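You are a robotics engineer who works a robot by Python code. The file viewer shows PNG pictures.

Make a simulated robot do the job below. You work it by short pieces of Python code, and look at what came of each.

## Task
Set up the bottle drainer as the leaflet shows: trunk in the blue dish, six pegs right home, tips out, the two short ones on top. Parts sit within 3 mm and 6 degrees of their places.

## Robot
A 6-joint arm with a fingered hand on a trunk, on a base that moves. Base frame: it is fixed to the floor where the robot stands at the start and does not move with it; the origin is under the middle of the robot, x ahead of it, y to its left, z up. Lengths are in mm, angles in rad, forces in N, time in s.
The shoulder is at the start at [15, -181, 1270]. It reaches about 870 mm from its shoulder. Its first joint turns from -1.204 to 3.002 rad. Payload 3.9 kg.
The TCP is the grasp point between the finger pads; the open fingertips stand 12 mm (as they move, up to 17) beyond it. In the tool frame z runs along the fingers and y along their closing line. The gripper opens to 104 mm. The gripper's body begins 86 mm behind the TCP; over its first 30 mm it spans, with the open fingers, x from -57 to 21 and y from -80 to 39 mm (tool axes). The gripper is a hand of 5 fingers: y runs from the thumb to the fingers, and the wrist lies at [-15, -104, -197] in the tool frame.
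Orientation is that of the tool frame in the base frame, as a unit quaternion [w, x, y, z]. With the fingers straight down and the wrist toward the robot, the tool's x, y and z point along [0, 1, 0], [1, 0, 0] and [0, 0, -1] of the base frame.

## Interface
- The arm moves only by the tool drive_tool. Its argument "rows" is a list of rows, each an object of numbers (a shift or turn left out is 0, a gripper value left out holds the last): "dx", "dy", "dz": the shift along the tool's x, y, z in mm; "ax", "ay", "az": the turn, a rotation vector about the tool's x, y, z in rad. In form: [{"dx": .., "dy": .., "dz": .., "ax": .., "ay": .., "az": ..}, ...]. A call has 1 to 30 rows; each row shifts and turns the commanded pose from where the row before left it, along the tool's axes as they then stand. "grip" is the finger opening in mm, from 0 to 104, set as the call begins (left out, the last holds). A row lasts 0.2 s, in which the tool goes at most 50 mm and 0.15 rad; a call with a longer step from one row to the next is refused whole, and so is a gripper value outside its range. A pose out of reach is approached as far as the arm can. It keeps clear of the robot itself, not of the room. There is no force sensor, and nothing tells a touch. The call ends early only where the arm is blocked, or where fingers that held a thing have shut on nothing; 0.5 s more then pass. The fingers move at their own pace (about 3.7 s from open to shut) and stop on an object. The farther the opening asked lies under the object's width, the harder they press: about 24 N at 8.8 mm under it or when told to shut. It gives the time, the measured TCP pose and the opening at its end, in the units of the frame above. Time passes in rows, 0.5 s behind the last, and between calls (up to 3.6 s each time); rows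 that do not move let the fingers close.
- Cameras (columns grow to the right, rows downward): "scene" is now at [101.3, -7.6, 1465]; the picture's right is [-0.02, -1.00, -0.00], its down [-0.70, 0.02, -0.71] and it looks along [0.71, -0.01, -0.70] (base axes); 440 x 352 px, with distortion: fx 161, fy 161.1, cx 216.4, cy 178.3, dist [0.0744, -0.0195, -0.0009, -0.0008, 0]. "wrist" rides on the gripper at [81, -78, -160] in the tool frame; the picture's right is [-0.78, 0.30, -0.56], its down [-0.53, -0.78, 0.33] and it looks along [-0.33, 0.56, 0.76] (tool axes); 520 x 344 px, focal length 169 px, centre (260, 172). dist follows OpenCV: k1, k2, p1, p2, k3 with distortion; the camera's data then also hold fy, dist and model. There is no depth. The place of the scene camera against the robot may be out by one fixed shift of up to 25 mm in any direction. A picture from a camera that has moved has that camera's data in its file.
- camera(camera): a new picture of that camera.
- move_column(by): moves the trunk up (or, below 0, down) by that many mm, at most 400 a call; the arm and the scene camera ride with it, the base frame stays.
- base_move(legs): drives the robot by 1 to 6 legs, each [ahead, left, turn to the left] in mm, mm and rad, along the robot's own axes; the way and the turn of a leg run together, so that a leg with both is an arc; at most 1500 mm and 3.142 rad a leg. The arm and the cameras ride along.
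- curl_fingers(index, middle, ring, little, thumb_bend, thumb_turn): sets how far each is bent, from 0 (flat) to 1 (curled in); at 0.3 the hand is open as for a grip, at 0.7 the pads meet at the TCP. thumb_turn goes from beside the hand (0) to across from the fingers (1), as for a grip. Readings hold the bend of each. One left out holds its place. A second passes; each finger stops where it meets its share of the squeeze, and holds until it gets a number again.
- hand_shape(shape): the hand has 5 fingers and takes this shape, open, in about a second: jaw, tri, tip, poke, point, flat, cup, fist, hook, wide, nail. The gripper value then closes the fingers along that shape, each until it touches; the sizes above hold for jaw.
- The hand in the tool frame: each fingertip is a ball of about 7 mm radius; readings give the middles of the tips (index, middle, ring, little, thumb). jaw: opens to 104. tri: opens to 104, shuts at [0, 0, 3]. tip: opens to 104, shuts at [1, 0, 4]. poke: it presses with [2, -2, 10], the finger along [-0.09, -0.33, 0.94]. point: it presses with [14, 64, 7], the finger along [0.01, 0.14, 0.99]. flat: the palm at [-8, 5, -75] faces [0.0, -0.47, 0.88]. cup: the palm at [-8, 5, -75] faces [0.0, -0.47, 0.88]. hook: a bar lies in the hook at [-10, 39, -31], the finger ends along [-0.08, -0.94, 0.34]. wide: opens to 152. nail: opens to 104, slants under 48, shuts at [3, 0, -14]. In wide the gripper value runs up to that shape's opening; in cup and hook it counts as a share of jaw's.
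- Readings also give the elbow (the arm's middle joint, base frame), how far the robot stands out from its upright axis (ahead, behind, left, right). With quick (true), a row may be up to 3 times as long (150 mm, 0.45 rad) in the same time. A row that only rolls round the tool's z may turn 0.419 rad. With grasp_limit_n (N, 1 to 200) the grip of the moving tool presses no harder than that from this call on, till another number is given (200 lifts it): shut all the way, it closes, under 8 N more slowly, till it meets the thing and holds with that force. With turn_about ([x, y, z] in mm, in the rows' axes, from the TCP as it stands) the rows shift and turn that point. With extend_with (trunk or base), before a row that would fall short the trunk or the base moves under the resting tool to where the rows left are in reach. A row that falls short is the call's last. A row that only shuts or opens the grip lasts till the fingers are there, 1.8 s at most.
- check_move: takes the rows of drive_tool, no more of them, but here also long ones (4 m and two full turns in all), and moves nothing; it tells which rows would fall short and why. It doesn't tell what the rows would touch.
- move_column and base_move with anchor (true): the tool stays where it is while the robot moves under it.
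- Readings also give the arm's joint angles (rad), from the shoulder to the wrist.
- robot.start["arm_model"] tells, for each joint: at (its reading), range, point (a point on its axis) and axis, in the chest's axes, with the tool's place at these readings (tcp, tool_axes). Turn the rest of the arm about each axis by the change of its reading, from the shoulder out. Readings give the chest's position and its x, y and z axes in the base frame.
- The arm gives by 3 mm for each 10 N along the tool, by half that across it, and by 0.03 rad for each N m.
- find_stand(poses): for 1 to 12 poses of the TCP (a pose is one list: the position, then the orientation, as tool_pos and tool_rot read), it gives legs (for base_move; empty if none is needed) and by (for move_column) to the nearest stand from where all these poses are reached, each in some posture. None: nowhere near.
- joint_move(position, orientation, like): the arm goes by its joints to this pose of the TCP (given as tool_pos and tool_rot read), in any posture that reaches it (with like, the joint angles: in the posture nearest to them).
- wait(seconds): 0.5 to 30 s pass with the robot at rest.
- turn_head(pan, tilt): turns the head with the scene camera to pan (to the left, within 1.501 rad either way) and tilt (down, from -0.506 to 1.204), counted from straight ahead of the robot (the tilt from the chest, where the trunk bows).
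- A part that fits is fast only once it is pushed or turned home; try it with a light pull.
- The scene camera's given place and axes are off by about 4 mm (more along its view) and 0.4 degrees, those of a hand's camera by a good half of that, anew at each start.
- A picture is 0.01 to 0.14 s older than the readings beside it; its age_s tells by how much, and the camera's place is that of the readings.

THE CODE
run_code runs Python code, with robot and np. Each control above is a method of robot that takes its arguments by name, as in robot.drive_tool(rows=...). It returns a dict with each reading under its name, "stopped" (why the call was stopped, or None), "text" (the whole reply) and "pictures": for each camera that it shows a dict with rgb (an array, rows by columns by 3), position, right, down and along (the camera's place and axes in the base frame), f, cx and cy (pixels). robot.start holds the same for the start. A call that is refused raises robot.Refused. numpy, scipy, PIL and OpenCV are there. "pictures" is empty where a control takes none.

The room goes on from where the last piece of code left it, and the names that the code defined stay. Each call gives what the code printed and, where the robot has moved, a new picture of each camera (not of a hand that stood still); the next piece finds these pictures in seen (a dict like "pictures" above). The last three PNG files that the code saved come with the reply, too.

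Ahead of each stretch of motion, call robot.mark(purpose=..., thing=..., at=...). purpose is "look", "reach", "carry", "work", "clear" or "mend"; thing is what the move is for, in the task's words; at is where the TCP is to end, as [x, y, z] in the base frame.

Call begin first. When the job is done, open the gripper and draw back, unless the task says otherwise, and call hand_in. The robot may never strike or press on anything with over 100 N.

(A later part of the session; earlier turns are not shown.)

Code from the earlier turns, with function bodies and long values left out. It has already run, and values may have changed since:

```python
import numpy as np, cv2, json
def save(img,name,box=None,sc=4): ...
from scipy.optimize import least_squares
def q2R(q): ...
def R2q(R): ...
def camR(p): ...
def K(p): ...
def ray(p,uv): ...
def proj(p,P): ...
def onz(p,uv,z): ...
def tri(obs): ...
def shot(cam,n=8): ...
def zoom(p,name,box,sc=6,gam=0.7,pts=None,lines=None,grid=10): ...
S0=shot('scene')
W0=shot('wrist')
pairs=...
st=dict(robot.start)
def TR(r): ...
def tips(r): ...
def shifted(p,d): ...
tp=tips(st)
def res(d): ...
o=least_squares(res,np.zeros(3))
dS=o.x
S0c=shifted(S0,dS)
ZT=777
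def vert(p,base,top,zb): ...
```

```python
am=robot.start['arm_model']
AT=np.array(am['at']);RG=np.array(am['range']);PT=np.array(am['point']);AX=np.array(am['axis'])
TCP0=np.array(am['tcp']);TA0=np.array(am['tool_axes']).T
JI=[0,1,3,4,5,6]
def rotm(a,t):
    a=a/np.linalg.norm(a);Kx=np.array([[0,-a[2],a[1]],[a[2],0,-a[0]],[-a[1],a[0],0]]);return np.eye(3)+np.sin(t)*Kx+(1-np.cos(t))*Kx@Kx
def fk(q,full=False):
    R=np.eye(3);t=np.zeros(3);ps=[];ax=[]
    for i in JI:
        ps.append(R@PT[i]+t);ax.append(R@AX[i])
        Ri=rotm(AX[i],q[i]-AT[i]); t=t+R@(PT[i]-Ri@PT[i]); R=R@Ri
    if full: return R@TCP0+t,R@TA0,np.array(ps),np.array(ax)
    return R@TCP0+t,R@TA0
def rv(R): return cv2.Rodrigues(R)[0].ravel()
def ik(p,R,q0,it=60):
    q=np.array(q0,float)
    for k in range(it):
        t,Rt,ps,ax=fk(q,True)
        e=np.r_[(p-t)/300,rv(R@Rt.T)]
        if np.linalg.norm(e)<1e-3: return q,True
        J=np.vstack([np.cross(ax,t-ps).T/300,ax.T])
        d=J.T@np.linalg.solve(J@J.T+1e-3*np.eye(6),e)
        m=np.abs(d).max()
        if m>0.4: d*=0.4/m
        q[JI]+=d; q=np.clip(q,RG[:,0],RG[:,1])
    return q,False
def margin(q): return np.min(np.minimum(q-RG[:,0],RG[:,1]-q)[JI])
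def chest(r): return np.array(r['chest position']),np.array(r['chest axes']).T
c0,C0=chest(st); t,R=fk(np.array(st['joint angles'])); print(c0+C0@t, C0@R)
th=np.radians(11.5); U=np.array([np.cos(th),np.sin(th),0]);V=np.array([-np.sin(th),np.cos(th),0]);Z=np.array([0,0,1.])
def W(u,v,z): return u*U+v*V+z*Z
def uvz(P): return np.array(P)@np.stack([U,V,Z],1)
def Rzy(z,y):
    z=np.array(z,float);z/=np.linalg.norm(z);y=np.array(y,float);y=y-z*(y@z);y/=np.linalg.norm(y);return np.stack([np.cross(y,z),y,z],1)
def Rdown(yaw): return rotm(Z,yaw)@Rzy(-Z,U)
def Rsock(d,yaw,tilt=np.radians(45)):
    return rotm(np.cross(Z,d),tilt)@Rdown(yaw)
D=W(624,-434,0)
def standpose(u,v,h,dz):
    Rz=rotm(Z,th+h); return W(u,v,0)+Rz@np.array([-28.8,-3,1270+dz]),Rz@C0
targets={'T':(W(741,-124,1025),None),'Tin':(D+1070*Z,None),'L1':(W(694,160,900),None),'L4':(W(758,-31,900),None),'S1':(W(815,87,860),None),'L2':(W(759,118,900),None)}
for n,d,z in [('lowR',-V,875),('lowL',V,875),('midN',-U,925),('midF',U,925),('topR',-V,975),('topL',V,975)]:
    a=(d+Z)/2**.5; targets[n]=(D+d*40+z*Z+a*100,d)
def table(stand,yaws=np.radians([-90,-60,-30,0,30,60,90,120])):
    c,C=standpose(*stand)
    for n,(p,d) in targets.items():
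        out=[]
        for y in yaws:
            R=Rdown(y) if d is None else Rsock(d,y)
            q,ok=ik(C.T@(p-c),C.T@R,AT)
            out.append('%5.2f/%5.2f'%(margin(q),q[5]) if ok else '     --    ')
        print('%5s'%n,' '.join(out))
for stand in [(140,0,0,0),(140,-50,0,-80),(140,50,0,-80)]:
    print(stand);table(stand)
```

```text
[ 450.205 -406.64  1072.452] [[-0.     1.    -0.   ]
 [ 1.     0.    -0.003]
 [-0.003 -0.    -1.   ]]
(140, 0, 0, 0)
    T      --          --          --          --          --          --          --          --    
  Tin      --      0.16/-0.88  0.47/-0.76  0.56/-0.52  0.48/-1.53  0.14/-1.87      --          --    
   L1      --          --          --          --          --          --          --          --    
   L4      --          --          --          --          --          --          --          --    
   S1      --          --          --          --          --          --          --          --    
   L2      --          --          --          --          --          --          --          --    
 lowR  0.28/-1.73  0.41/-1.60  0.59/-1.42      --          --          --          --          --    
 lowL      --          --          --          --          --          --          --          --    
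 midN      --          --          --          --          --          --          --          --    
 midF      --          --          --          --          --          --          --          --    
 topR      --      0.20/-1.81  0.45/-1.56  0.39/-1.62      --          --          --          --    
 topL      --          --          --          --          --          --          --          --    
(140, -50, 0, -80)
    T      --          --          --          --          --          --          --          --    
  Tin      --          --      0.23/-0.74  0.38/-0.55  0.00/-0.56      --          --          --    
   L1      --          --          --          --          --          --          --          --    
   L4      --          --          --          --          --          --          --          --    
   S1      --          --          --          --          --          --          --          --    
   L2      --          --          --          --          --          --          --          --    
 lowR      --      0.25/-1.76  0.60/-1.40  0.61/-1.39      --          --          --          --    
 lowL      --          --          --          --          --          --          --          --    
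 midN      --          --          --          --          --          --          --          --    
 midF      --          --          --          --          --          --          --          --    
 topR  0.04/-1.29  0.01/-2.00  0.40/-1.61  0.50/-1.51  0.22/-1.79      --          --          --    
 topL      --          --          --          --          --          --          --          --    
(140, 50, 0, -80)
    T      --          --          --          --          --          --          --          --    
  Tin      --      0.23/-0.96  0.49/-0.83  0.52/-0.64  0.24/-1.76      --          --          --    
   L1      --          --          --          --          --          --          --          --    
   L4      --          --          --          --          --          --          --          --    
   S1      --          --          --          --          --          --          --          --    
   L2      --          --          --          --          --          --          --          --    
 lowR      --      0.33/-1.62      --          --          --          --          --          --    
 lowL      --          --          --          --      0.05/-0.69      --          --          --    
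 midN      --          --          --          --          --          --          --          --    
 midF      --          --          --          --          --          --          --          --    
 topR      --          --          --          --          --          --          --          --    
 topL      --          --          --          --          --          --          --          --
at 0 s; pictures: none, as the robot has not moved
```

```python
WC=PT[5]; WT=TA0.T@(WC-TCP0); print(WT)
AXn=[a/np.linalg.norm(a) if np.linalg.norm(a)>0 else a for a in AX]
def fk3(q):
    R=np.eye(3);t=np.zeros(3);ps=[];ax=[]
    for i in (0,1,3):
        ps.append(R@PT[i]+t);ax.append(R@AXn[i])
        Ri=rotm(AX[i],q[i]-AT[i]); t=t+R@(PT[i]-Ri@PT[i]); R=R@Ri
    return R@WC+t,R,np.array(ps),np.array(ax)
def sub1(a,p,q):
    p=p-a*(a@p);q=q-a*(a@q);return np.arctan2(a@np.cross(p,q),p@q)
wrap=lambda x:(x+np.pi)%(2*np.pi)-np.pi
def ikall(p,R):
    w=p+R@WT; sols=[]
    d=w-PT[1]; L1,L2=333.,316.; r=np.linalg.norm(d)
    if r>648: return []
    j4=np.arccos(np.clip((r*r-L1*L1-L2*L2)/(2*L1*L2),-1,1)); a=L1+L2*np.cos(j4); b=L2*np.sin(j4)
    s=np.clip(-d[1]/a,-.98,.98)
    for j2 in (np.arcsin(s),np.pi-np.arcsin(s)):
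        q=AT.copy();q[1]=j2;q[3]=j4+0.3;q[0]=wrap(np.arctan2(d[2],d[0])-np.arctan2(-a*np.cos(j2),b))
        ok=False
        for k in range(15):
            t,R3,ps,ax=fk3(q);e=w-t
            if np.linalg.norm(e)<0.3: ok=True;break
            J=np.cross(ax,t-ps).T; dd=J.T@np.linalg.solve(J@J.T+10*np.eye(3),e); m=np.abs(dd).max()
            q[[0,1,3]]+=dd*min(1,0.4/m)
        if not ok: continue
        M=R3.T@R@TA0.T; a1,a2,a3=AXn[4],AXn[5],AXn[6]
        g=M@a3; c12=a1@a2
        al=(c12*(a2@a3)-a1@g)/(c12**2-1);be=(c12*(a1@g)-a2@a3)/(c12**2-1);cr=np.cross(a1,a2)
        g2=(1-al*al-be*be-2*al*be*c12)/(cr@cr)
        if g2<0: g2=0
        for sg in (1,-1):
            c=al*a1+be*a2+sg*np.sqrt(g2)*cr
            t2=sub1(a2,a3,c);t1=sub1(a1,c,g)
            M3=(rotm(a1,t1)@rotm(a2,t2)).T@M; t3=sub1(a3,a2,M3@a2)
            qq=q.copy();qq[4:]=wrap(AT[4:]+[t1,t2,t3]);sols.append(qq)
    return sols
def ikb(p,R,c,C,neg=True):
    s=[q for q in ikall(C.T@(p-c),C.T@R) if (q[5]<0)==neg or neg is None]
    if not s: return None
    return max(s,key=margin)
def table(stand,yaws=np.radians([-60,-30,0,30,60,90])):
    c,C=standpose(*stand)
    for n,(p,d) in targets.items():
        out=[]
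        for y in yaws:
            R=Rdown(y) if d is None else Rsock(d,y)
            q=ikb(p,R,c,C)
            out.append('%5.2f[%4.1f %4.1f %4.1f %4.1f]'%(margin(q),q[1],q[4],q[5],q[6]) if q is not None else '            --            ')
        print('%5s'%n,' '.join(out))
for stand in [(140,0,0,0),(140,100,0,0),(140,0,0.4,0),(140,0,0.4,60)]:
    print(stand);table(stand)
```

```text
.11[ 0.0  0.6 -1.9 -0.7] -0.01[ 0.0  0.8 -2.0 -1.2]
  Tin  0.18[ 2.4  1.2 -0.9  2.1]  0.45[ 2.1  1.0 -0.8  1.6]  0.57[ 1.9  1.3 -0.5  0.7]  0.47[ 1.0  1.3 -1.5 -0.3]  0.14[ 0.8  1.3 -1.9 -0.9] -0.13[ 2.4 -3.0 -1.3 -2.3]
   L1             --             -0.40[-0.8 -1.1 -1.4  0.9] -0.39[-0.8 -0.8 -1.3  0.2] -0.29[-0.7 -0.4 -1.4 -0.4] -0.15[-0.6  0.0 -1.5 -0.8] -0.05[-0.5  0.3 -1.6 -1.2]
   L4 -0.07[-0.5 -1.0 -1.7  1.2] -0.06[-0.5 -0.8 -1.5  0.6]  0.03[-0.4 -0.4 -1.4  0.0]  0.16[-0.2  0.1 -1.5 -0.4]  0.25[-0.1  0.4 -1.6 -0.9]  0.29[-0.1  0.6 -1.5 -1.5]
   S1             --                         --                         --                         --                         --                         --            
   L2             --             -0.23[-0.6 -0.9 -1.4  1.0] -0.20[-0.6 -0.6 -1.3  0.3] -0.10[-0.5 -0.2 -1.3 -0.3]  0.01[-0.4  0.2 -1.4 -0.8]             --            
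 lowR  0.39[ 0.8  0.9 -1.6  0.8]  0.60[ 0.9  1.3 -1.4  0.2]             --                         --                         --                         --            
 lowL  0.15[-0.2 -1.5 -1.3  0.6]  0.21[-0.2 -1.1 -1.3 -0.0]  0.35[-0.1 -0.6 -1.5 -0.5]  0.20[ 0.1 -0.3 -1.8 -0.9] -0.07[ 0.2 -0.1 -2.1 -1.2] -0.29[ 2.9  2.4 -0.4 -1.2]
 midN             --                         --                         --                         --                         --                         --            
 midF             --                         --                         --                         --                         --                         --            
 topR  0.19[ 0.9  1.0 -1.8  0.9]  0.46[ 1.0  1.3 -1.5  0.4]  0.42[ 0.9  1.5 -1.6 -0.3]             --                         --                         --            
 topL  0.10[-0.3 -1.5 -1.4  0.3]  0.17[-0.2 -1.1 -1.4 -0.3]  0.25[-0.1 -0.7 -1.8 -0.7] -0.07[ 0.1 -0.3 -2.1 -1.0] -0.21[ 2.8  1.6 -0.4 -0.0] -0.27[ 2.8  2.5 -0.6 -1.3]
(140, 100, 0, 0)
    T  0.05[-0.2 -0.8 -2.0  0.7]  0.13[-0.1 -0.4 -1.9  0.3]  0.18[ 0.1  0.1 -1.8  0.0]  0.22[ 0.2  0.5 -1.8 -0.3]  0.14[ 0.2  0.8 -1.9 -0.8] -0.01[ 0.2  0.8 -2.0 -1.4]
  Tin  0.40[ 2.2  1.2 -0.9  1.8]  0.63[ 1.9  1.1 -0.7  1.2]  0.68[ 1.9  1.8 -0.5  0.1]  0.42[ 1.0  1.3 -1.6 -0.6]  0.04[ 0.8  1.1 -2.0 -1.3]             --            
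   L1 -0.29[-0.7 -1.2 -1.7  1.2] -0.33[-0.7 -1.1 -1.4  0.6] -0.27[-0.7 -0.7 -1.4 -0.0] -0.12[-0.5 -0.2 -1.5 -0.5]  0.02[-0.4  0.2 -1.7 -0.8]  0.09[-0.3  0.4 -1.8 -1.2]
   L4  0.08[-0.3 -0.8 -1.7  1.0]  0.13[-0.3 -0.6 -1.5  0.5]  0.25[-0.1 -0.1 -1.5 -0.0]  0.38[-0.0  0.3 -1.5 -0.4]  0.40[ 0.0  0.6 -1.6 -0.9]             --            
   S1             --              0.02[-0.4 -0.7 -1.2  0.9]  0.08[-0.3 -0.3 -1.2  0.2]  0.18[-0.2  0.1 -1.2 -0.4]             --                         --            
   L2 -0.12[-0.5 -0.9 -1.6  1.3] -0.13[-0.5 -0.8 -1.4  0.7] -0.06[-0.5 -0.5 -1.4  0.1]  0.06[-0.3 -0.0 -1.4 -0.4]  0.16[-0.2  0.3 -1.5 -0.9]             --            
 lowR             --                         --                         --                         --                         --                         --            
 lowL  0.46[ 0.1 -1.2 -1.4  0.6]  0.49[ 0.2 -0.8 -1.4  0.1]  0.43[ 0.4 -0.3 -1.5 -0.3]  0.30[ 0.5  0.1 -1.7 -0.7]  0.07[ 0.5  0.3 -1.9 -1.2] -0.06[ 2.6  2.3 -0.5 -1.3]
 midN             --                         --                         --                         --                         --                         --            
 midF             --                         --                         --                         --                         --                         --            
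 topR             --                         --                         --                         --                         --                         --            
 topL  0.47[ 0.1 -1.2 -1.5  0.4]  0.33[ 0.2 -0.7 -1.6 -0.1]  0.22[ 0.4 -0.2 -1.8 -0.4]  0.17[ 2.4  0.8 -0.7  0.8]  0.09[ 2.5  1.6 -0.5 -0.3] -0.04[ 2.6  2.3 -0.7 -1.3]
(140, 0, 0.4, 0)
    T -0.23[ 0.1 -0.7 -2.2  0.9] -0.11[ 0.3 -0.3 -2.1  0.6]  0.13[ 2.4  0.7 -0.6  2.1]  0.34[ 0.7  0.7 -1.7  0.2]  0.36[ 0.7  1.1 -1.6 -0.4]  0.12[ 0.6  1.2 -1.9 -0.9]
  Tin             --                         --                         --                         --                         --                         --            
   L1 -0.06[-0.5 -1.0 -1.9  1.4] -0.09[-0.5 -1.0 -1.6  0.8] -0.04[-0.4 -0.7 -1.5  0.3]  0.09[-0.3 -0.2 -1.5 -0.2]  0.24[-0.2  0.2 -1.6 -0.5]  0.27[-0.1  0.5 -1.7 -1.0]
   L4  0.08[-0.1 -0.8 -1.9  1.1]  0.26[-0.0 -0.5 -1.7  0.7]  0.39[ 0.1 -0.1 -1.6  0.3]  0.48[ 0.3  0.3 -1.5 -0.0]  0.47[ 0.3  0.7 -1.5 -0.5]  0.28[ 0.3  0.9 -1.7 -1.1]
   S1             --              0.22[-0.2 -0.7 -1.5  1.0]  0.30[-0.1 -0.3 -1.3  0.4]  0.41[ 0.0  0.1 -1.3 -0.1]  0.49[ 0.1  0.5 -1.3 -0.7]             --            
   L2  0.09[-0.3 -0.9 -1.8  1.4]  0.09[-0.3 -0.8 -1.6  0.9]  0.16[-0.2 -0.5 -1.5  0.3]  0.29[-0.1 -0.0 -1.5 -0.1]  0.40[-0.0  0.4 -1.5 -0.6]  0.37[ 0.0  0.6 -1.6 -1.1]
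 lowR             --                         --              0.08[ 1.3  2.8 -1.2 -0.8]             --                         --                         --            
 lowL  0.13[ 0.3 -1.2 -1.9  0.8]  0.15[ 0.5 -0.8 -1.9  0.5]  0.14[ 0.8 -0.2 -1.9  0.4]             --                         --              0.49[ 2.0  1.5 -0.9 -0.5]
 midN             --                         --                         --                         --                         --                         --            
 midF -0.01[ 0.7 -0.4 -2.0  0.4] -0.02[ 0.8  0.0 -2.0  0.1]             --                         --                         --                         --            
 topR             --                         --                         --                         --                         --                         --            
 topL  0.10[ 2.5  1.1 -1.8  2.8]  0.06[ 2.1  0.7 -1.9  2.1]             --                         --                         --              0.46[ 1.8  1.5 -1.3 -0.6]
(140, 0, 0.4, 60)
    T -0.12[ 0.1 -0.6 -2.1  1.0]  0.04[ 0.2 -0.3 -2.0  0.7]  0.24[ 0.5  0.2 -1.8  0.5]  0.47[ 0.6  0.7 -1.5  0.1]  0.47[ 0.7  1.0 -1.5 -0.4]  0.21[ 0.6  1.2 -1.8 -1.0]
  Tin             --                         --                         --                         --                         --                         --            
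   L1 -0.02[-0.4 -1.0 -1.8  1.6] -0.05[-0.5 -1.0 -1.5  0.9] -0.00[-0.4 -0.6 -1.4  0.4]  0.12[-0.3 -0.2 -1.4 -0.1]  0.25[-0.1  0.2 -1.5 -0.6]  0.33[-0.1  0.5 -1.6 -1.0]
   L4  0.21[-0.1 -0.7 -1.8  1.3]  0.37[-0.0 -0.5 -1.6  0.8]  0.50[ 0.1 -0.1 -1.5  0.4]  0.64[ 0.2  0.3 -1.4 -0.1]  0.60[ 0.3  0.7 -1.4 -0.6]  0.40[ 0.3  0.9 -1.6 -1.2]
   S1             --              0.24[-0.2 -0.7 -1.3  1.1]  0.31[-0.1 -0.4 -1.2  0.5]  0.41[ 0.0  0.1 -1.1 -0.1]  0.48[ 0.1  0.5 -1.1 -0.8]             --            
   L2  0.11[-0.3 -0.8 -1.7  1.6]  0.11[-0.3 -0.8 -1.5  1.0]  0.18[-0.2 -0.5 -1.4  0.4]  0.30[-0.1 -0.0 -1.3 -0.1]  0.40[-0.0  0.4 -1.4 -0.6]  0.45[ 0.0  0.6 -1.5 -1.2]
 lowR             --             -0.18[ 1.4  3.0 -0.8 -0.5]             --                         --                         --                         --            
 lowL  0.21[ 0.2 -1.2 -1.8  0.9]  0.30[ 0.4 -0.8 -1.7  0.6]  0.27[ 0.6 -0.3 -1.7  0.3]  0.28[ 1.0  0.2 -1.6  0.2]  0.40[ 1.0  0.6 -1.6 -0.3]  0.23[ 2.1  1.5 -0.7 -0.5]
 midN             --                         --                         --                         --                         --                         --            
 midF             --              0.15[ 0.7  0.0 -1.9  0.1]             --                         --                         --                         --            
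 topR             --                         --                         --                         --                         --                         --            
 topL  0.07[ 0.3 -1.2 -1.9  0.7]  0.15[ 2.3  0.7 -1.8  2.3]  0.08[ 1.7  0.4 -1.7  1.3]             --                         --              0.48[ 1.9  1.5 -1.1 -0.6]
at 0 s; pictures: none, as the robot has not moved
```

```python
import time
# reach of wrist vs j4
for j4 in (0.04,0.3,0.6,1.0,1.5,2.0,2.3,2.5):
    q=AT.copy();q[3]=j4;print(j4,round(np.linalg.norm(fk3(q)[0]-PT[1])),end='; ')
print()
yaws=np.radians([-40,-15,10,35,60,85])
def score(stand,names):
    c,C=standpose(*stand);o={}
    for n in names:
        p,d=targets[n];b=(-1,0)
        for y in yaws if n not in('T','Tin') else [0]:
            R=Rdown(y) if d is None else Rsock(d,y)
            q=ikb(p,R,c,C)
            if q is not None and margin(q)>b[0]: b=(round(float(margin(q)),2),int(round(np.degrees(y))))
        o[n]=b
        if b[0]<-0.15: return -1,o
    return min(v[0] for v in o.values()),o
t0=time.time();out=[]
names=['S1','L1','L2','midN','midF','T','Tin','lowR','lowL','topR','topL']
for u in (0,50,100,145):
  for v in (-100,0,100,200,300):
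    for h in (-0.3,0,0.3,0.6,0.9):
      sc,o=score((u,v,h,30),names);out.append((sc,(u,v,h),o))
out.sort(key=lambda x:(-x[0],-len(x[2])))
for x in out[:10]: print(x)
print(time.time()-t0)
```

```text
0.04 639; 0.3 647; 0.6 643; 1.0 615; 1.5 546; 2.0 443; 2.3 368; 2.5 313; 
(-1, (0, 200, 0.9), {'S1': (0.93, 10), 'L1': (0.96, 60), 'L2': (1.12, 35), 'midN': (0.25, 10), 'midF': (-1, 0)})
(-1, (0, 300, 0.9), {'S1': (0.9, -15), 'L1': (0.89, 85), 'L2': (0.76, 60), 'midN': (0.36, -40), 'midF': (-1, 0)})
(-1, (50, 200, 0.9), {'S1': (1.11, 35), 'L1': (0.87, 85), 'L2': (0.88, 60), 'midN': (0.13, 10), 'midF': (-1, 0)})
(-1, (50, 300, 0.3), {'S1': (0.5, -15), 'L1': (0.64, 35), 'L2': (0.76, 35), 'midN': (0.3, -15), 'midF': (-1, 0)})
(-1, (50, 300, 0.6), {'S1': (0.97, 10), 'L1': (0.92, 60), 'L2': (0.97, 35), 'midN': (0.09, -15), 'midF': (-1, 0)})
(-1, (100, 200, 0.9), {'S1': (1.0, 60), 'L1': (0.36, -15), 'L2': (0.77, 85), 'midN': (0.08, 35), 'midF': (-1, 0)})
(-1, (100, 300, 0), {'S1': (0.39, -15), 'L1': (0.41, 60), 'L2': (0.49, 35), 'midN': (0.27, -40), 'midF': (-1, 0)})
(-1, (100, 300, 0.6), {'S1': (1.05, 35), 'L1': (0.77, 85), 'L2': (0.93, 60), 'midN': (0.06, -15), 'midF': (-1, 0)})
(-1, (145, 200, 0), {'S1': (0.36, 35), 'L1': (0.24, 60), 'L2': (0.37, 85), 'midN': (0.38, 85), 'midF': (-1, 0)})
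(-1, (145, 200, 0.9), {'S1': (0.98, 85), 'L1': (0.21, -15), 'L2': (0.24, -40), 'midN': (0.07, -15), 'midF': (-1, 0)})
2.019139528274536
at 0 s; pictures: none, as the robot has not moved
```

```python
t0=time.time();out=[]
names=['S1','L1','L2','T','Tin','lowR','lowL','topR','topL','midN']
for u in (0,50,100,145):
  for v in (-200,-150,-100,-50,0,50,100,150):
    for h in (0,0.15,0.3,0.45,0.6,0.75,0.9):
     for dz in (0,70):
      sc,o=score((u,v,h,dz),names);out.append((sc,(u,v,h,dz),o))
out.sort(key=lambda x:(-x[0],-len(x[2])))
for x in out[:12]: print(x)
out=[]
for u in (100,145):
  for v in (-400,-300,-200,-150,-100,-50,0,50,100,150):
    for h in (0,0.15,0.3,0.45,0.6,0.75,0.9):
     for dz in (0,70):
      sc,o=score((u,v,h,dz),['midF']);out.append((sc,(u,v,h,dz),o))
out.sort(key=lambda x:(-x[0],-len(x[2])))
for x in out[:25]: print(x)
print(time.time()-t0)
```

```text
(-1, (145, 0, 0, 0), {'S1': (-0.03, 10), 'L1': (-0.07, 85), 'L2': (0.0, 60), 'T': (0.17, 0), 'Tin': (0.55, 0), 'lowR': (0.6, -15), 'lowL': (0.35, 10), 'topR': (0.51, -15), 'topL': (0.24, -15), 'midN': (-1, 0)})
(-1, (100, 150, 0, 0), {'S1': (0.23, 10), 'L1': (0.21, 85), 'L2': (0.27, 60), 'T': (0.31, 0), 'Tin': (0.51, 0), 'lowR': (-1, 0)})
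(-1, (100, 150, 0.15, 0), {'S1': (0.44, 35), 'L1': (0.32, 60), 'L2': (0.43, 60), 'T': (0.3, 0), 'Tin': (0.92, 0), 'lowR': (-1, 0)})
(-1, (100, 150, 0.15, 70), {'S1': (0.31, 10), 'L1': (0.36, 85), 'L2': (0.42, 60), 'T': (0.46, 0), 'Tin': (1.03, 0), 'lowR': (-1, 0)})
(-1, (145, 50, 0, 0), {'S1': (0.12, 35), 'L1': (-0.0, 85), 'L2': (0.08, 60), 'T': (0.15, 0), 'Tin': (0.7, 0), 'lowR': (-1, 0)})
(-1, (145, 100, 0, 0), {'S1': (0.19, 35), 'L1': (0.08, 85), 'L2': (0.21, 85), 'T': (0.17, 0), 'Tin': (0.72, 0), 'lowR': (-1, 0)})
(-1, (145, 100, 0, 70), {'S1': (0.14, 10), 'L1': (0.11, 85), 'L2': (0.18, 60), 'T': (0.34, 0), 'Tin': (0.82, 0), 'lowR': (-1, 0)})
(-1, (145, 150, 0, 0), {'S1': (0.28, 35), 'L1': (0.17, 85), 'L2': (0.29, 85), 'T': (0.21, 0), 'Tin': (0.67, 0), 'lowR': (-1, 0)})
(-1, (145, 150, 0, 70), {'S1': (0.22, 10), 'L1': (0.19, 85), 'L2': (0.26, 60), 'T': (0.38, 0), 'Tin': (0.8, 0), 'lowR': (-1, 0)})
(-1, (0, 0, 0.75, 0), {'S1': (0.41, 10), 'L1': (0.65, 60), 'L2': (0.77, 60), 'T': (0.69, 0), 'Tin': (-1, 0)})
(-1, (0, 150, 0.6, 0), {'S1': (0.58, 10), 'L1': (0.64, 35), 'L2': (0.76, 35), 'T': (0.75, 0), 'Tin': (-1, 0)})
(-1, (50, -150, 0.9, 0), {'S1': (0.67, 10), 'L1': (0.66, 60), 'L2': (0.76, 60), 'T': (0.57, 0), 'Tin': (-1, 0)})
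(0.8, (145, -400, 0.9, 0), {'midF': (0.8, 35)})
(0.68, (100, -300, 0.9, 0), {'midF': (0.68, -15)})
(0.65, (145, -200, 0.75, 70), {'midF': (0.65, 10)})
(0.61, (145, -300, 0.9, 70), {'midF': (0.61, 60)})
(0.59, (100, -100, 0.9, 70), {'midF': (0.59, -40)})
(0.58, (145, -300, 0.75, 0), {'midF': (0.58, 10)})
(0.57, (145, -400, 0.9, 70), {'midF': (0.57, 35)})
(0.56, (145, -50, 0.75, 70), {'midF': (0.56, 10)})
(0.53, (100, -200, 0.9, 70), {'midF': (0.53, 35)})
(0.53, (100, -50, 0.9, 70), {'midF': (0.53, -40)})
(0.53, (145, -200, 0.75, 0), {'midF': (0.53, -40)})
(0.51, (100, -300, 0.9, 70), {'midF': (0.51, 10)})
(0.5, (145, -200, 0.9, 70), {'midF': (0.5, 60)})
(0.49, (100, -100, 0.75, 0), {'midF': (0.49, -15)})
(0.49, (145, -150, 0.75, 70), {'midF': (0.49, 35)})
(0.47, (100, -150, 0.75, 0), {'midF': (0.47, -15)})
(0.47, (145, 50, 0.75, 70), {'midF': (0.47, -15)})
(0.45, (145, -300, 0.9, 0), {'midF': (0.45, -40)})
(0.45, (145, 0, 0.75, 70), {'midF': (0.45, -40)})
(0.44, (145, -100, 0.6, 0), {'midF': (0.44, -15)})
(0.43, (145, -50, 0.6, 0), {'midF': (0.43, -15)})
(0.42, (100, -200, 0.75, 0), {'midF': (0.42, 10)})
(0.41, (100, -400, 0.9, 0), {'midF': (0.41, 10)})
(0.41, (100, 0, 0.9, 70), {'midF': (0.41, -40)})
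(0.41, (145, -150, 0.6, 0), {'midF': (0.41, -15)})
5.211169719696045
at 0 s; pictures: none, as the robot has not moved
```

```python
for uv in [(324,259),(310,240),(439,205),(174,285),(301,251)]: print(uv,uvz(onz(S0c,uv,0)))
targets['Tup']=(W(741,-124,1100),None);targets['Tinup']=(D+1100*Z,None);targets['S2']=(W(681,58,860),None);targets['L3']=(W(759,45,900),None)
def score(stand,names):
    c,C=standpose(*stand);o={}
    for n in names:
        p,d=targets[n];b=(-1,0)
        for y in yaws if n[0]!='T' else [0]:
            R=Rdown(y) if d is None else Rsock(d,y)
            q=ikb(p,R,c,C);q2=ikb(p-R[:,2]*(0 if n[0]=='T' else 70),R,c,C)
            if q is None or q2 is None or np.abs(q-q2).max()>0.7: continue
            m=min(margin(q),margin(q2),abs(q[1]-1.57)+0.1)
            if m>b[0]: b=(round(float(m),2),int(round(np.degrees(y))),round(float(q[1]),1))
        o[n]=b
    return o
for u,v in [(135,-50),(135,-150),(135,-250),(60,-150)]:
  for h in (-0.3,-0.1,0.1,0.3,0.5,0.7,0.9):
    o=score((u,v,h,40),list(targets)); print((u,v,h),' '.join('%s:%s'%(k,x) for k,x in o.items() if x[0]>0.15).replace(', ',','))
```

```text
(324, 259) [  395.364 -1004.724    -0.   ]
(310, 240) [ 559.805 -995.093    0.   ]
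(439, 205) [  628.191 -2503.404     0.   ]
(174, 285) [473.9   222.359   0.   ]
(301, 251) [ 489.415 -859.435    0.   ]
(135, -50, -0.3) Tin:(0.16,0,0.2) midN:(0.38,85,0.7) topR:(0.3,-40,0.4)
(135, -50, -0.1) Tin:(0.26,0,0.6) lowR:(0.48,-40,0.7) topR:(0.39,-15,0.8) Tinup:(0.19,0,0.6)
(135, -50, 0.1) T:(0.2,0,-0.2) L4:(0.3,85,-0.1) lowR:(0.68,-15,1.0) topR:(0.46,-15,1.2)
(135, -50, 0.3) T:(0.17,0,0.1) L4:(0.4,35,0.0) S1:(0.24,35,-0.1) L2:(0.26,85,-0.1) lowL:(0.27,-15,0.1) topL:(0.17,-40,0.0) S2:(0.25,85,-0.1) L3:(0.33,85,-0.0)
(135, -50, 0.5) L1:(0.29,85,-0.1) L4:(0.43,60,0.3) S1:(0.51,60,0.1) L2:(0.42,60,0.0) lowL:(0.38,85,1.9) S2:(0.38,60,0.1) L3:(0.4,60,0.2)
(135, -50, 0.7) T:(0.22,0,1.7) L1:(0.35,60,0.1) L4:(0.68,60,0.7) S1:(0.63,60,0.3) L2:(0.45,60,0.3) S2:(0.51,60,0.3) L3:(0.51,60,0.5)
(135, -50, 0.9) L1:(0.47,85,0.5) L4:(0.61,85,1.1) S1:(0.76,60,0.6) L2:(0.61,60,0.6) S2:(0.57,85,0.7) L3:(0.76,85,0.8)
(135, -150, -0.3) lowR:(0.5,-15,0.4) topR:(0.38,10,0.4)
(135, -150, -0.1) lowR:(0.66,-15,0.6) topR:(0.55,10,0.7)
(135, -150, 0.1) Tin:(0.25,0,2.1) lowR:(0.74,10,0.9) topR:(0.58,35,1.0) Tinup:(0.25,0,2.1)
(135, -150, 0.3) T:(0.19,0,-0.2) L4:(0.34,85,-0.1) lowR:(0.26,35,1.1) topR:(0.23,60,1.2) L3:(0.16,60,-0.2)
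(135, -150, 0.5) L1:(0.19,85,-0.2) L4:(0.41,35,0.0) L2:(0.26,60,-0.1) lowL:(0.19,-15,-0.0) S2:(0.33,85,-0.1) L3:(0.41,85,0.0)
(135, -150, 0.7) L1:(0.4,85,-0.0) L4:(0.48,60,0.4) S1:(0.56,60,0.2) L2:(0.48,60,0.1) lowL:(0.26,85,1.7) midF:(0.22,-15,1.8) Tup:(0.16,0,2.4) S2:(0.44,60,0.1) L3:(0.46,60,0.2)
(135, -150, 0.9) L1:(0.42,60,0.2) L4:(0.68,85,0.7) S1:(0.7,60,0.4) L2:(0.52,60,0.3) S2:(0.54,85,0.4) L3:(0.56,60,0.5)
(135, -250, -0.3) lowR:(0.55,10,0.2) topR:(0.43,10,0.3)
(135, -250, -0.1) lowR:(0.76,10,0.5) topR:(0.69,10,0.6)
(135, -250, 0.1) lowR:(0.82,10,0.9) topR:(0.63,35,1.0)
(135, -250, 0.3) lowR:(0.29,60,0.9) topR:(0.32,85,1.0)
(135, -250, 0.5) T:(0.22,0,-0.2) L4:(0.39,85,-0.0) S2:(0.18,85,-0.2) L3:(0.23,60,-0.2)
(135, -250, 0.7) L1:(0.2,60,-0.2) L4:(0.47,60,0.2) L2:(0.34,60,-0.1) lowL:(0.17,-15,-0.1) midF:(0.19,-15,2.1) S2:(0.39,85,-0.0) L3:(0.49,85,0.1)
(135, -250, 0.9) L1:(0.48,85,0.1) L4:(0.53,60,0.4) S1:(0.57,35,0.2) L2:(0.6,85,0.2) lowL:(0.2,85,1.7) Tup:(0.17,0,2.4) S2:(0.51,60,0.1) L3:(0.53,60,0.3)
(60, -150, -0.3) Tin:(0.21,0,-0.1) midN:(0.33,85,0.2) topR:(0.49,-15,0.3)
(60, -150, -0.1) Tin:(0.16,0,0.1) lowR:(0.61,-15,0.5) midN:(0.21,85,0.6) topR:(0.46,10,0.6)
(60, -150, 0.1) Tin:(0.2,0,0.5) lowR:(0.76,-15,0.8) topR:(0.64,-15,0.9)
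(60, -150, 0.3) T:(0.29,0,-0.1) Tin:(0.42,0,1.2) L4:(0.28,35,-0.1) lowR:(0.65,10,1.0) lowL:(0.19,10,-0.1) topR:(0.45,35,1.1) topL:(0.17,10,-0.1) Tup:(0.22,0,-0.1) Tinup:(0.25,0,1.7)
(60, -150, 0.5) T:(0.27,0,0.2) L4:(0.55,60,0.2) lowL:(0.3,-15,0.1) topL:(0.22,-40,0.1) S2:(0.41,85,0.0) L3:(0.37,35,-0.0)
(60, -150, 0.7) T:(0.21,0,0.5) L1:(0.42,60,0.0) L4:(0.57,60,0.4) L2:(0.47,35,0.1) lowL:(0.37,60,1.9) topL:(0.39,85,1.9) S2:(0.56,60,0.2) L3:(0.61,60,0.3)
(60, -150, 0.9) T:(0.47,0,1.9) L1:(0.56,60,0.3) L4:(0.72,60,0.7) S1:(0.51,10,0.3) L2:(0.66,60,0.4) Tup:(0.37,0,1.8) S2:(0.63,60,0.4) L3:(0.63,60,0.5)
at 0 s; pictures: none, as the robot has not moved
```

```python
def ikb(p,R,c,C,neg=True,up=False):
    s=[q for q in ikall(C.T@(p-c),C.T@R) if ((q[5]<0)==neg or neg is None) and ((q[1]>1.5)==up or up is None)]
    if not s: return None
    return max(s,key=margin)
def marg2(q): return -1 if q is None else min(margin(q),abs(q[1]-1.5),q[3]-0.6)
out=[]
for u in range(0,150,20):
  for v in range(-250,260,50):
    for h in np.arange(-0.2,0.7,0.05):
      for dz in (0,60):
        c,C=standpose(u,v,h,dz);ms=[]
        for n in ('Tup','Tinup','T','Tin'):
            ms.append(marg2(ikb(targets[n][0],Rdown(0),c,C)))
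            if ms[-1]<0.1: break
        out.append((round(min(ms),2),u,v,round(h,2),dz,np.round(ms,2)))
out.sort(key=lambda x:-x[0])
for x in out[:12]: print(*x)
print()
for x in [o for o in out if o[4]==0][:15]: print(*x)
print()
for x in [o for o in out if o[1]>=80][:15]: print(*x)
```

```text
0.46 0 50 0.15 60 [0.47 0.56 0.46 0.62]
0.46 0 100 0.2 60 [0.46 0.49 0.5  0.47]
0.45 0 0 0.15 60 [0.45 0.5  0.45 0.56]
0.45 20 100 0.05 60 [0.47 0.48 0.45 0.45]
0.44 0 50 0.2 60 [0.44 0.55 0.53 0.57]
0.44 0 100 0.25 60 [0.44 0.44 0.57 0.46]
0.44 20 100 0.1 60 [0.44 0.53 0.53 0.51]
0.43 0 0 0.2 60 [0.43 0.55 0.5  0.61]
0.43 20 50 0.1 60 [0.43 0.53 0.48 0.59]
0.43 40 100 -0.0 60 [0.43 0.52 0.46 0.53]
0.42 0 100 0.15 60 [0.49 0.44 0.43 0.42]
0.42 20 50 0.05 60 [0.42 0.49 0.42 0.56]

0.41 20 100 -0.0 0 [0.41 0.42 0.44 0.42]
0.4 0 50 0.1 0 [0.41 0.4  0.45 0.46]
0.39 0 100 0.1 0 [0.42 0.39 0.42 0.39]
0.39 0 100 0.15 0 [0.39 0.45 0.5  0.45]
0.37 0 50 0.15 0 [0.37 0.42 0.5  0.49]
0.37 20 100 0.05 0 [0.37 0.43 0.5  0.48]
0.36 0 0 0.15 0 [0.37 0.36 0.45 0.43]
0.36 0 50 0.05 0 [0.38 0.39 0.36 0.45]
0.36 0 100 0.2 0 [0.36 0.49 0.49 0.5 ]
0.36 20 50 -0.0 0 [0.37 0.36 0.37 0.41]
0.36 20 50 0.05 0 [0.36 0.37 0.42 0.43]
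0.36 40 100 -0.05 0 [0.36 0.39 0.4  0.45]
0.35 20 100 -0.05 0 [0.37 0.35 0.36 0.35]
0.35 40 100 -0.1 0 [0.35 0.4  0.35 0.44]
0.34 0 50 0.2 0 [0.34 0.46 0.47 0.54]

0.37 80 150 -0.1 60 [0.37 0.41 0.45 0.39]
0.35 80 100 -0.1 60 [0.35 0.46 0.35 0.52]
0.35 80 150 -0.05 60 [0.35 0.48 0.51 0.45]
0.34 100 150 -0.2 60 [0.34 0.42 0.34 0.4 ]
0.33 80 150 -0.0 60 [0.33 0.53 0.49 0.51]
0.33 100 150 -0.15 60 [0.33 0.48 0.4  0.46]
0.33 100 200 0.1 60 [0.33 0.42 0.49 0.39]
0.32 80 100 -0.05 60 [0.32 0.49 0.41 0.55]
0.32 80 150 -0.15 60 [0.39 0.34 0.39 0.32]
0.32 80 150 0.05 60 [0.32 0.56 0.48 0.56]
0.32 100 200 0.05 60 [0.32 0.37 0.49 0.34]
0.31 80 150 0.1 60 [0.31 0.45 0.47 0.47]
0.31 100 150 -0.1 60 [0.31 0.51 0.46 0.52]
0.31 100 200 0.15 60 [0.34 0.31 0.51 0.33]
0.3 80 50 -0.05 60 [0.3  0.43 0.3  0.49]
at 0 s; pictures: none, as the robot has not moved
```

```python
LOG=[];PICS={}
def upd(r,show=True):
    global st
    st={k:v for k,v in r.items() if k not in('pictures',)}
    LOG.append(st)
    if show: print('t',st['time'],'stop',st['stopped'],'tcp uvz',uvz(st['tool_pos']),'gap',st['finger_gap'],'q',st['joint angles'],'base',st['robot x, y, heading'])
    if st['stopped']: print(st['text'])
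    return r
def snap(name,n=6,scene=True):
    w=shot('wrist',n);w['rd']=dict(st);PICS['w'+name]=w
    if scene: s=shot('scene',n);s['rd']=dict(st);PICS['s'+name]=s
    return w
W0['rd']=dict(st);S0['rd']=dict(st);PICS['w0']=W0;PICS['s0']=S0
def leg_to(u,v,h):
    x,y,a=st['robot x, y, heading'];P=W(u,v,0);dth=th+h-a
    d=rotm(Z,-a)@(P-[x,y,0])
    if abs(dth)>1e-4:
        A=np.array([[np.sin(dth),-(1-np.cos(dth))],[1-np.cos(dth),np.sin(dth)]])/dth; d=np.linalg.solve(A,d[:2])
    return [float(d[0]),float(d[1]),float(dth)]
robot.mark(purpose='reach',thing='trunk',at=[751,27,1025])
upd(robot.move_column(by=50))
print(st['chest position'],st['chest axes'])
upd(robot.base_move(legs=[leg_to(50,100,0.1)]))
print(st['text'])
w=snap('1')
zoom(w,'a.png',(0,0,520,344),3,grid=20)
```

```text
t 1.3 stop None tcp uvz [ 358.943 -493.876 1118.2  ] gap 103.8 q [0.14, 1.236, 0.0, 2.121, 1.026, -1.304, 0.536] base [4.5, -1.8, -0.002]
[-27.7, -5.4, 1322.8] [[1.0, 0.0, -0.0038], [0.0, 1.0, 0.004], [0.0038, -0.004, 1.0]]
t 3.2 stop None tcp uvz [ 537.756 -253.5   1119.8  ] gap 103.8 q [0.143, 1.236, 0.0, 2.124, 1.026, -1.306, 0.538] base [24.1, 110.5, 0.305]
time: 3.2
tool_pos: [577.5, -141.2, 1119.8]
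tool_rot: [0.0, 0.589, 0.808, 0.001]
finger_gap: 103.8
shape: jaw
bend: [0.3, 0.3, 0.3, 0.3, 0.3, 0.97]
fingertips: [[6.2, 57.9, 3.2], [-10.8, 59.0, 4.0], [-27.9, 59.3, -0.3], [-43.2, 56.8, -18.8], [0.4, -59.3, 1.9]]
joint angles: [0.143, 1.236, 0.0, 2.124, 1.026, -1.306, 0.538]
elbow: [226.3, -342.1, 1222.2]
trunk travel left (down, up): [-425.0, 33.0]
robot x, y, heading: [24.1, 110.5, 0.305]
stands out: [527.0, 311.0, 284.0, 574.0]
chest position: [-0.7, 99.4, 1322.4]
chest axes: [[0.9528, 0.3035, -0.0043], [-0.3035, 0.9528, 0.0029], [0.005, -0.0014, 1.0]]
head pan, tilt: [-0.019, 0.757]
at 3 s; pictures: scene, wrist, a.png
```

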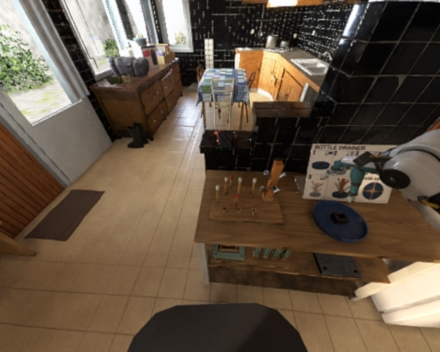

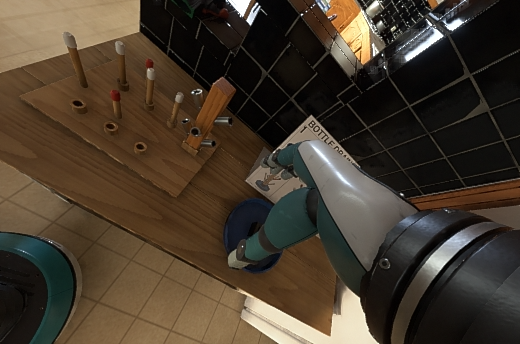

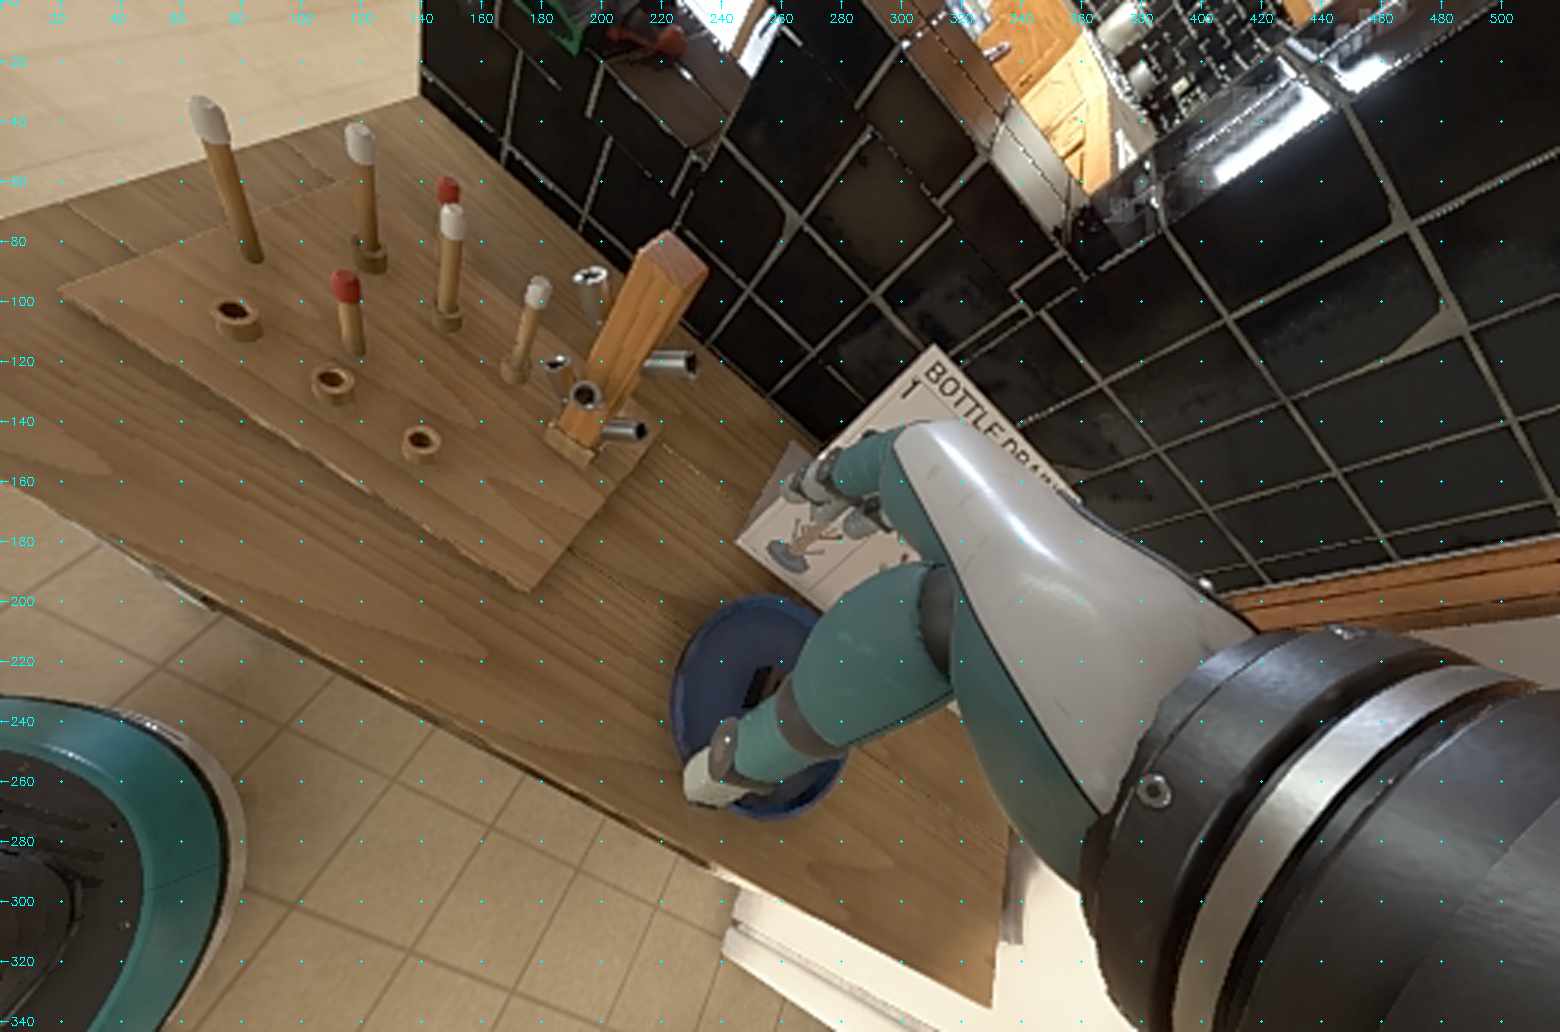

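```python
w1=PICS['w1'];s1=PICS['s1']
zoom(w1,'a.png',(50,25,170,140),10)
zoom(w1,'b.png',(160,70,245,165),13,grid=5)
zoom(s1,'c.png',(200,150,300,230),12)
print({k:v for k,v in w1.items() if k not in('rgb','f32','rd')})
print({k:v for k,v in s1.items() if k not in('rgb','f32','rd')})
```

```text
{'position': array([ 479.6,  -87.9, 1280.5]), 'right': array([ 0.518, -0.65 ,  0.556]), 'down': array([-0.578, -0.745, -0.333]), 'along': array([ 0.631, -0.148, -0.762]), 'f': 169.1, 'cx': 260.0, 'cy': 172.0, 'age_s': 0.133}
{'position': array([ 115.7,  134. , 1519.1]), 'right': array([ 0.285, -0.958, -0.003]), 'down': array([-0.662, -0.195, -0.724]), 'along': array([ 0.693,  0.208, -0.69 ]), 'f': 161.0, 'cx': 216.4, 'cy': 178.3, 'fy': 161.1, 'dist': array([ 0.074, -0.019, -0.001, -0.001,  0.   ]), 'model': 'radial', 'age_s': 0.124}
at 3 s; pictures: a.png, b.png, c.png
```

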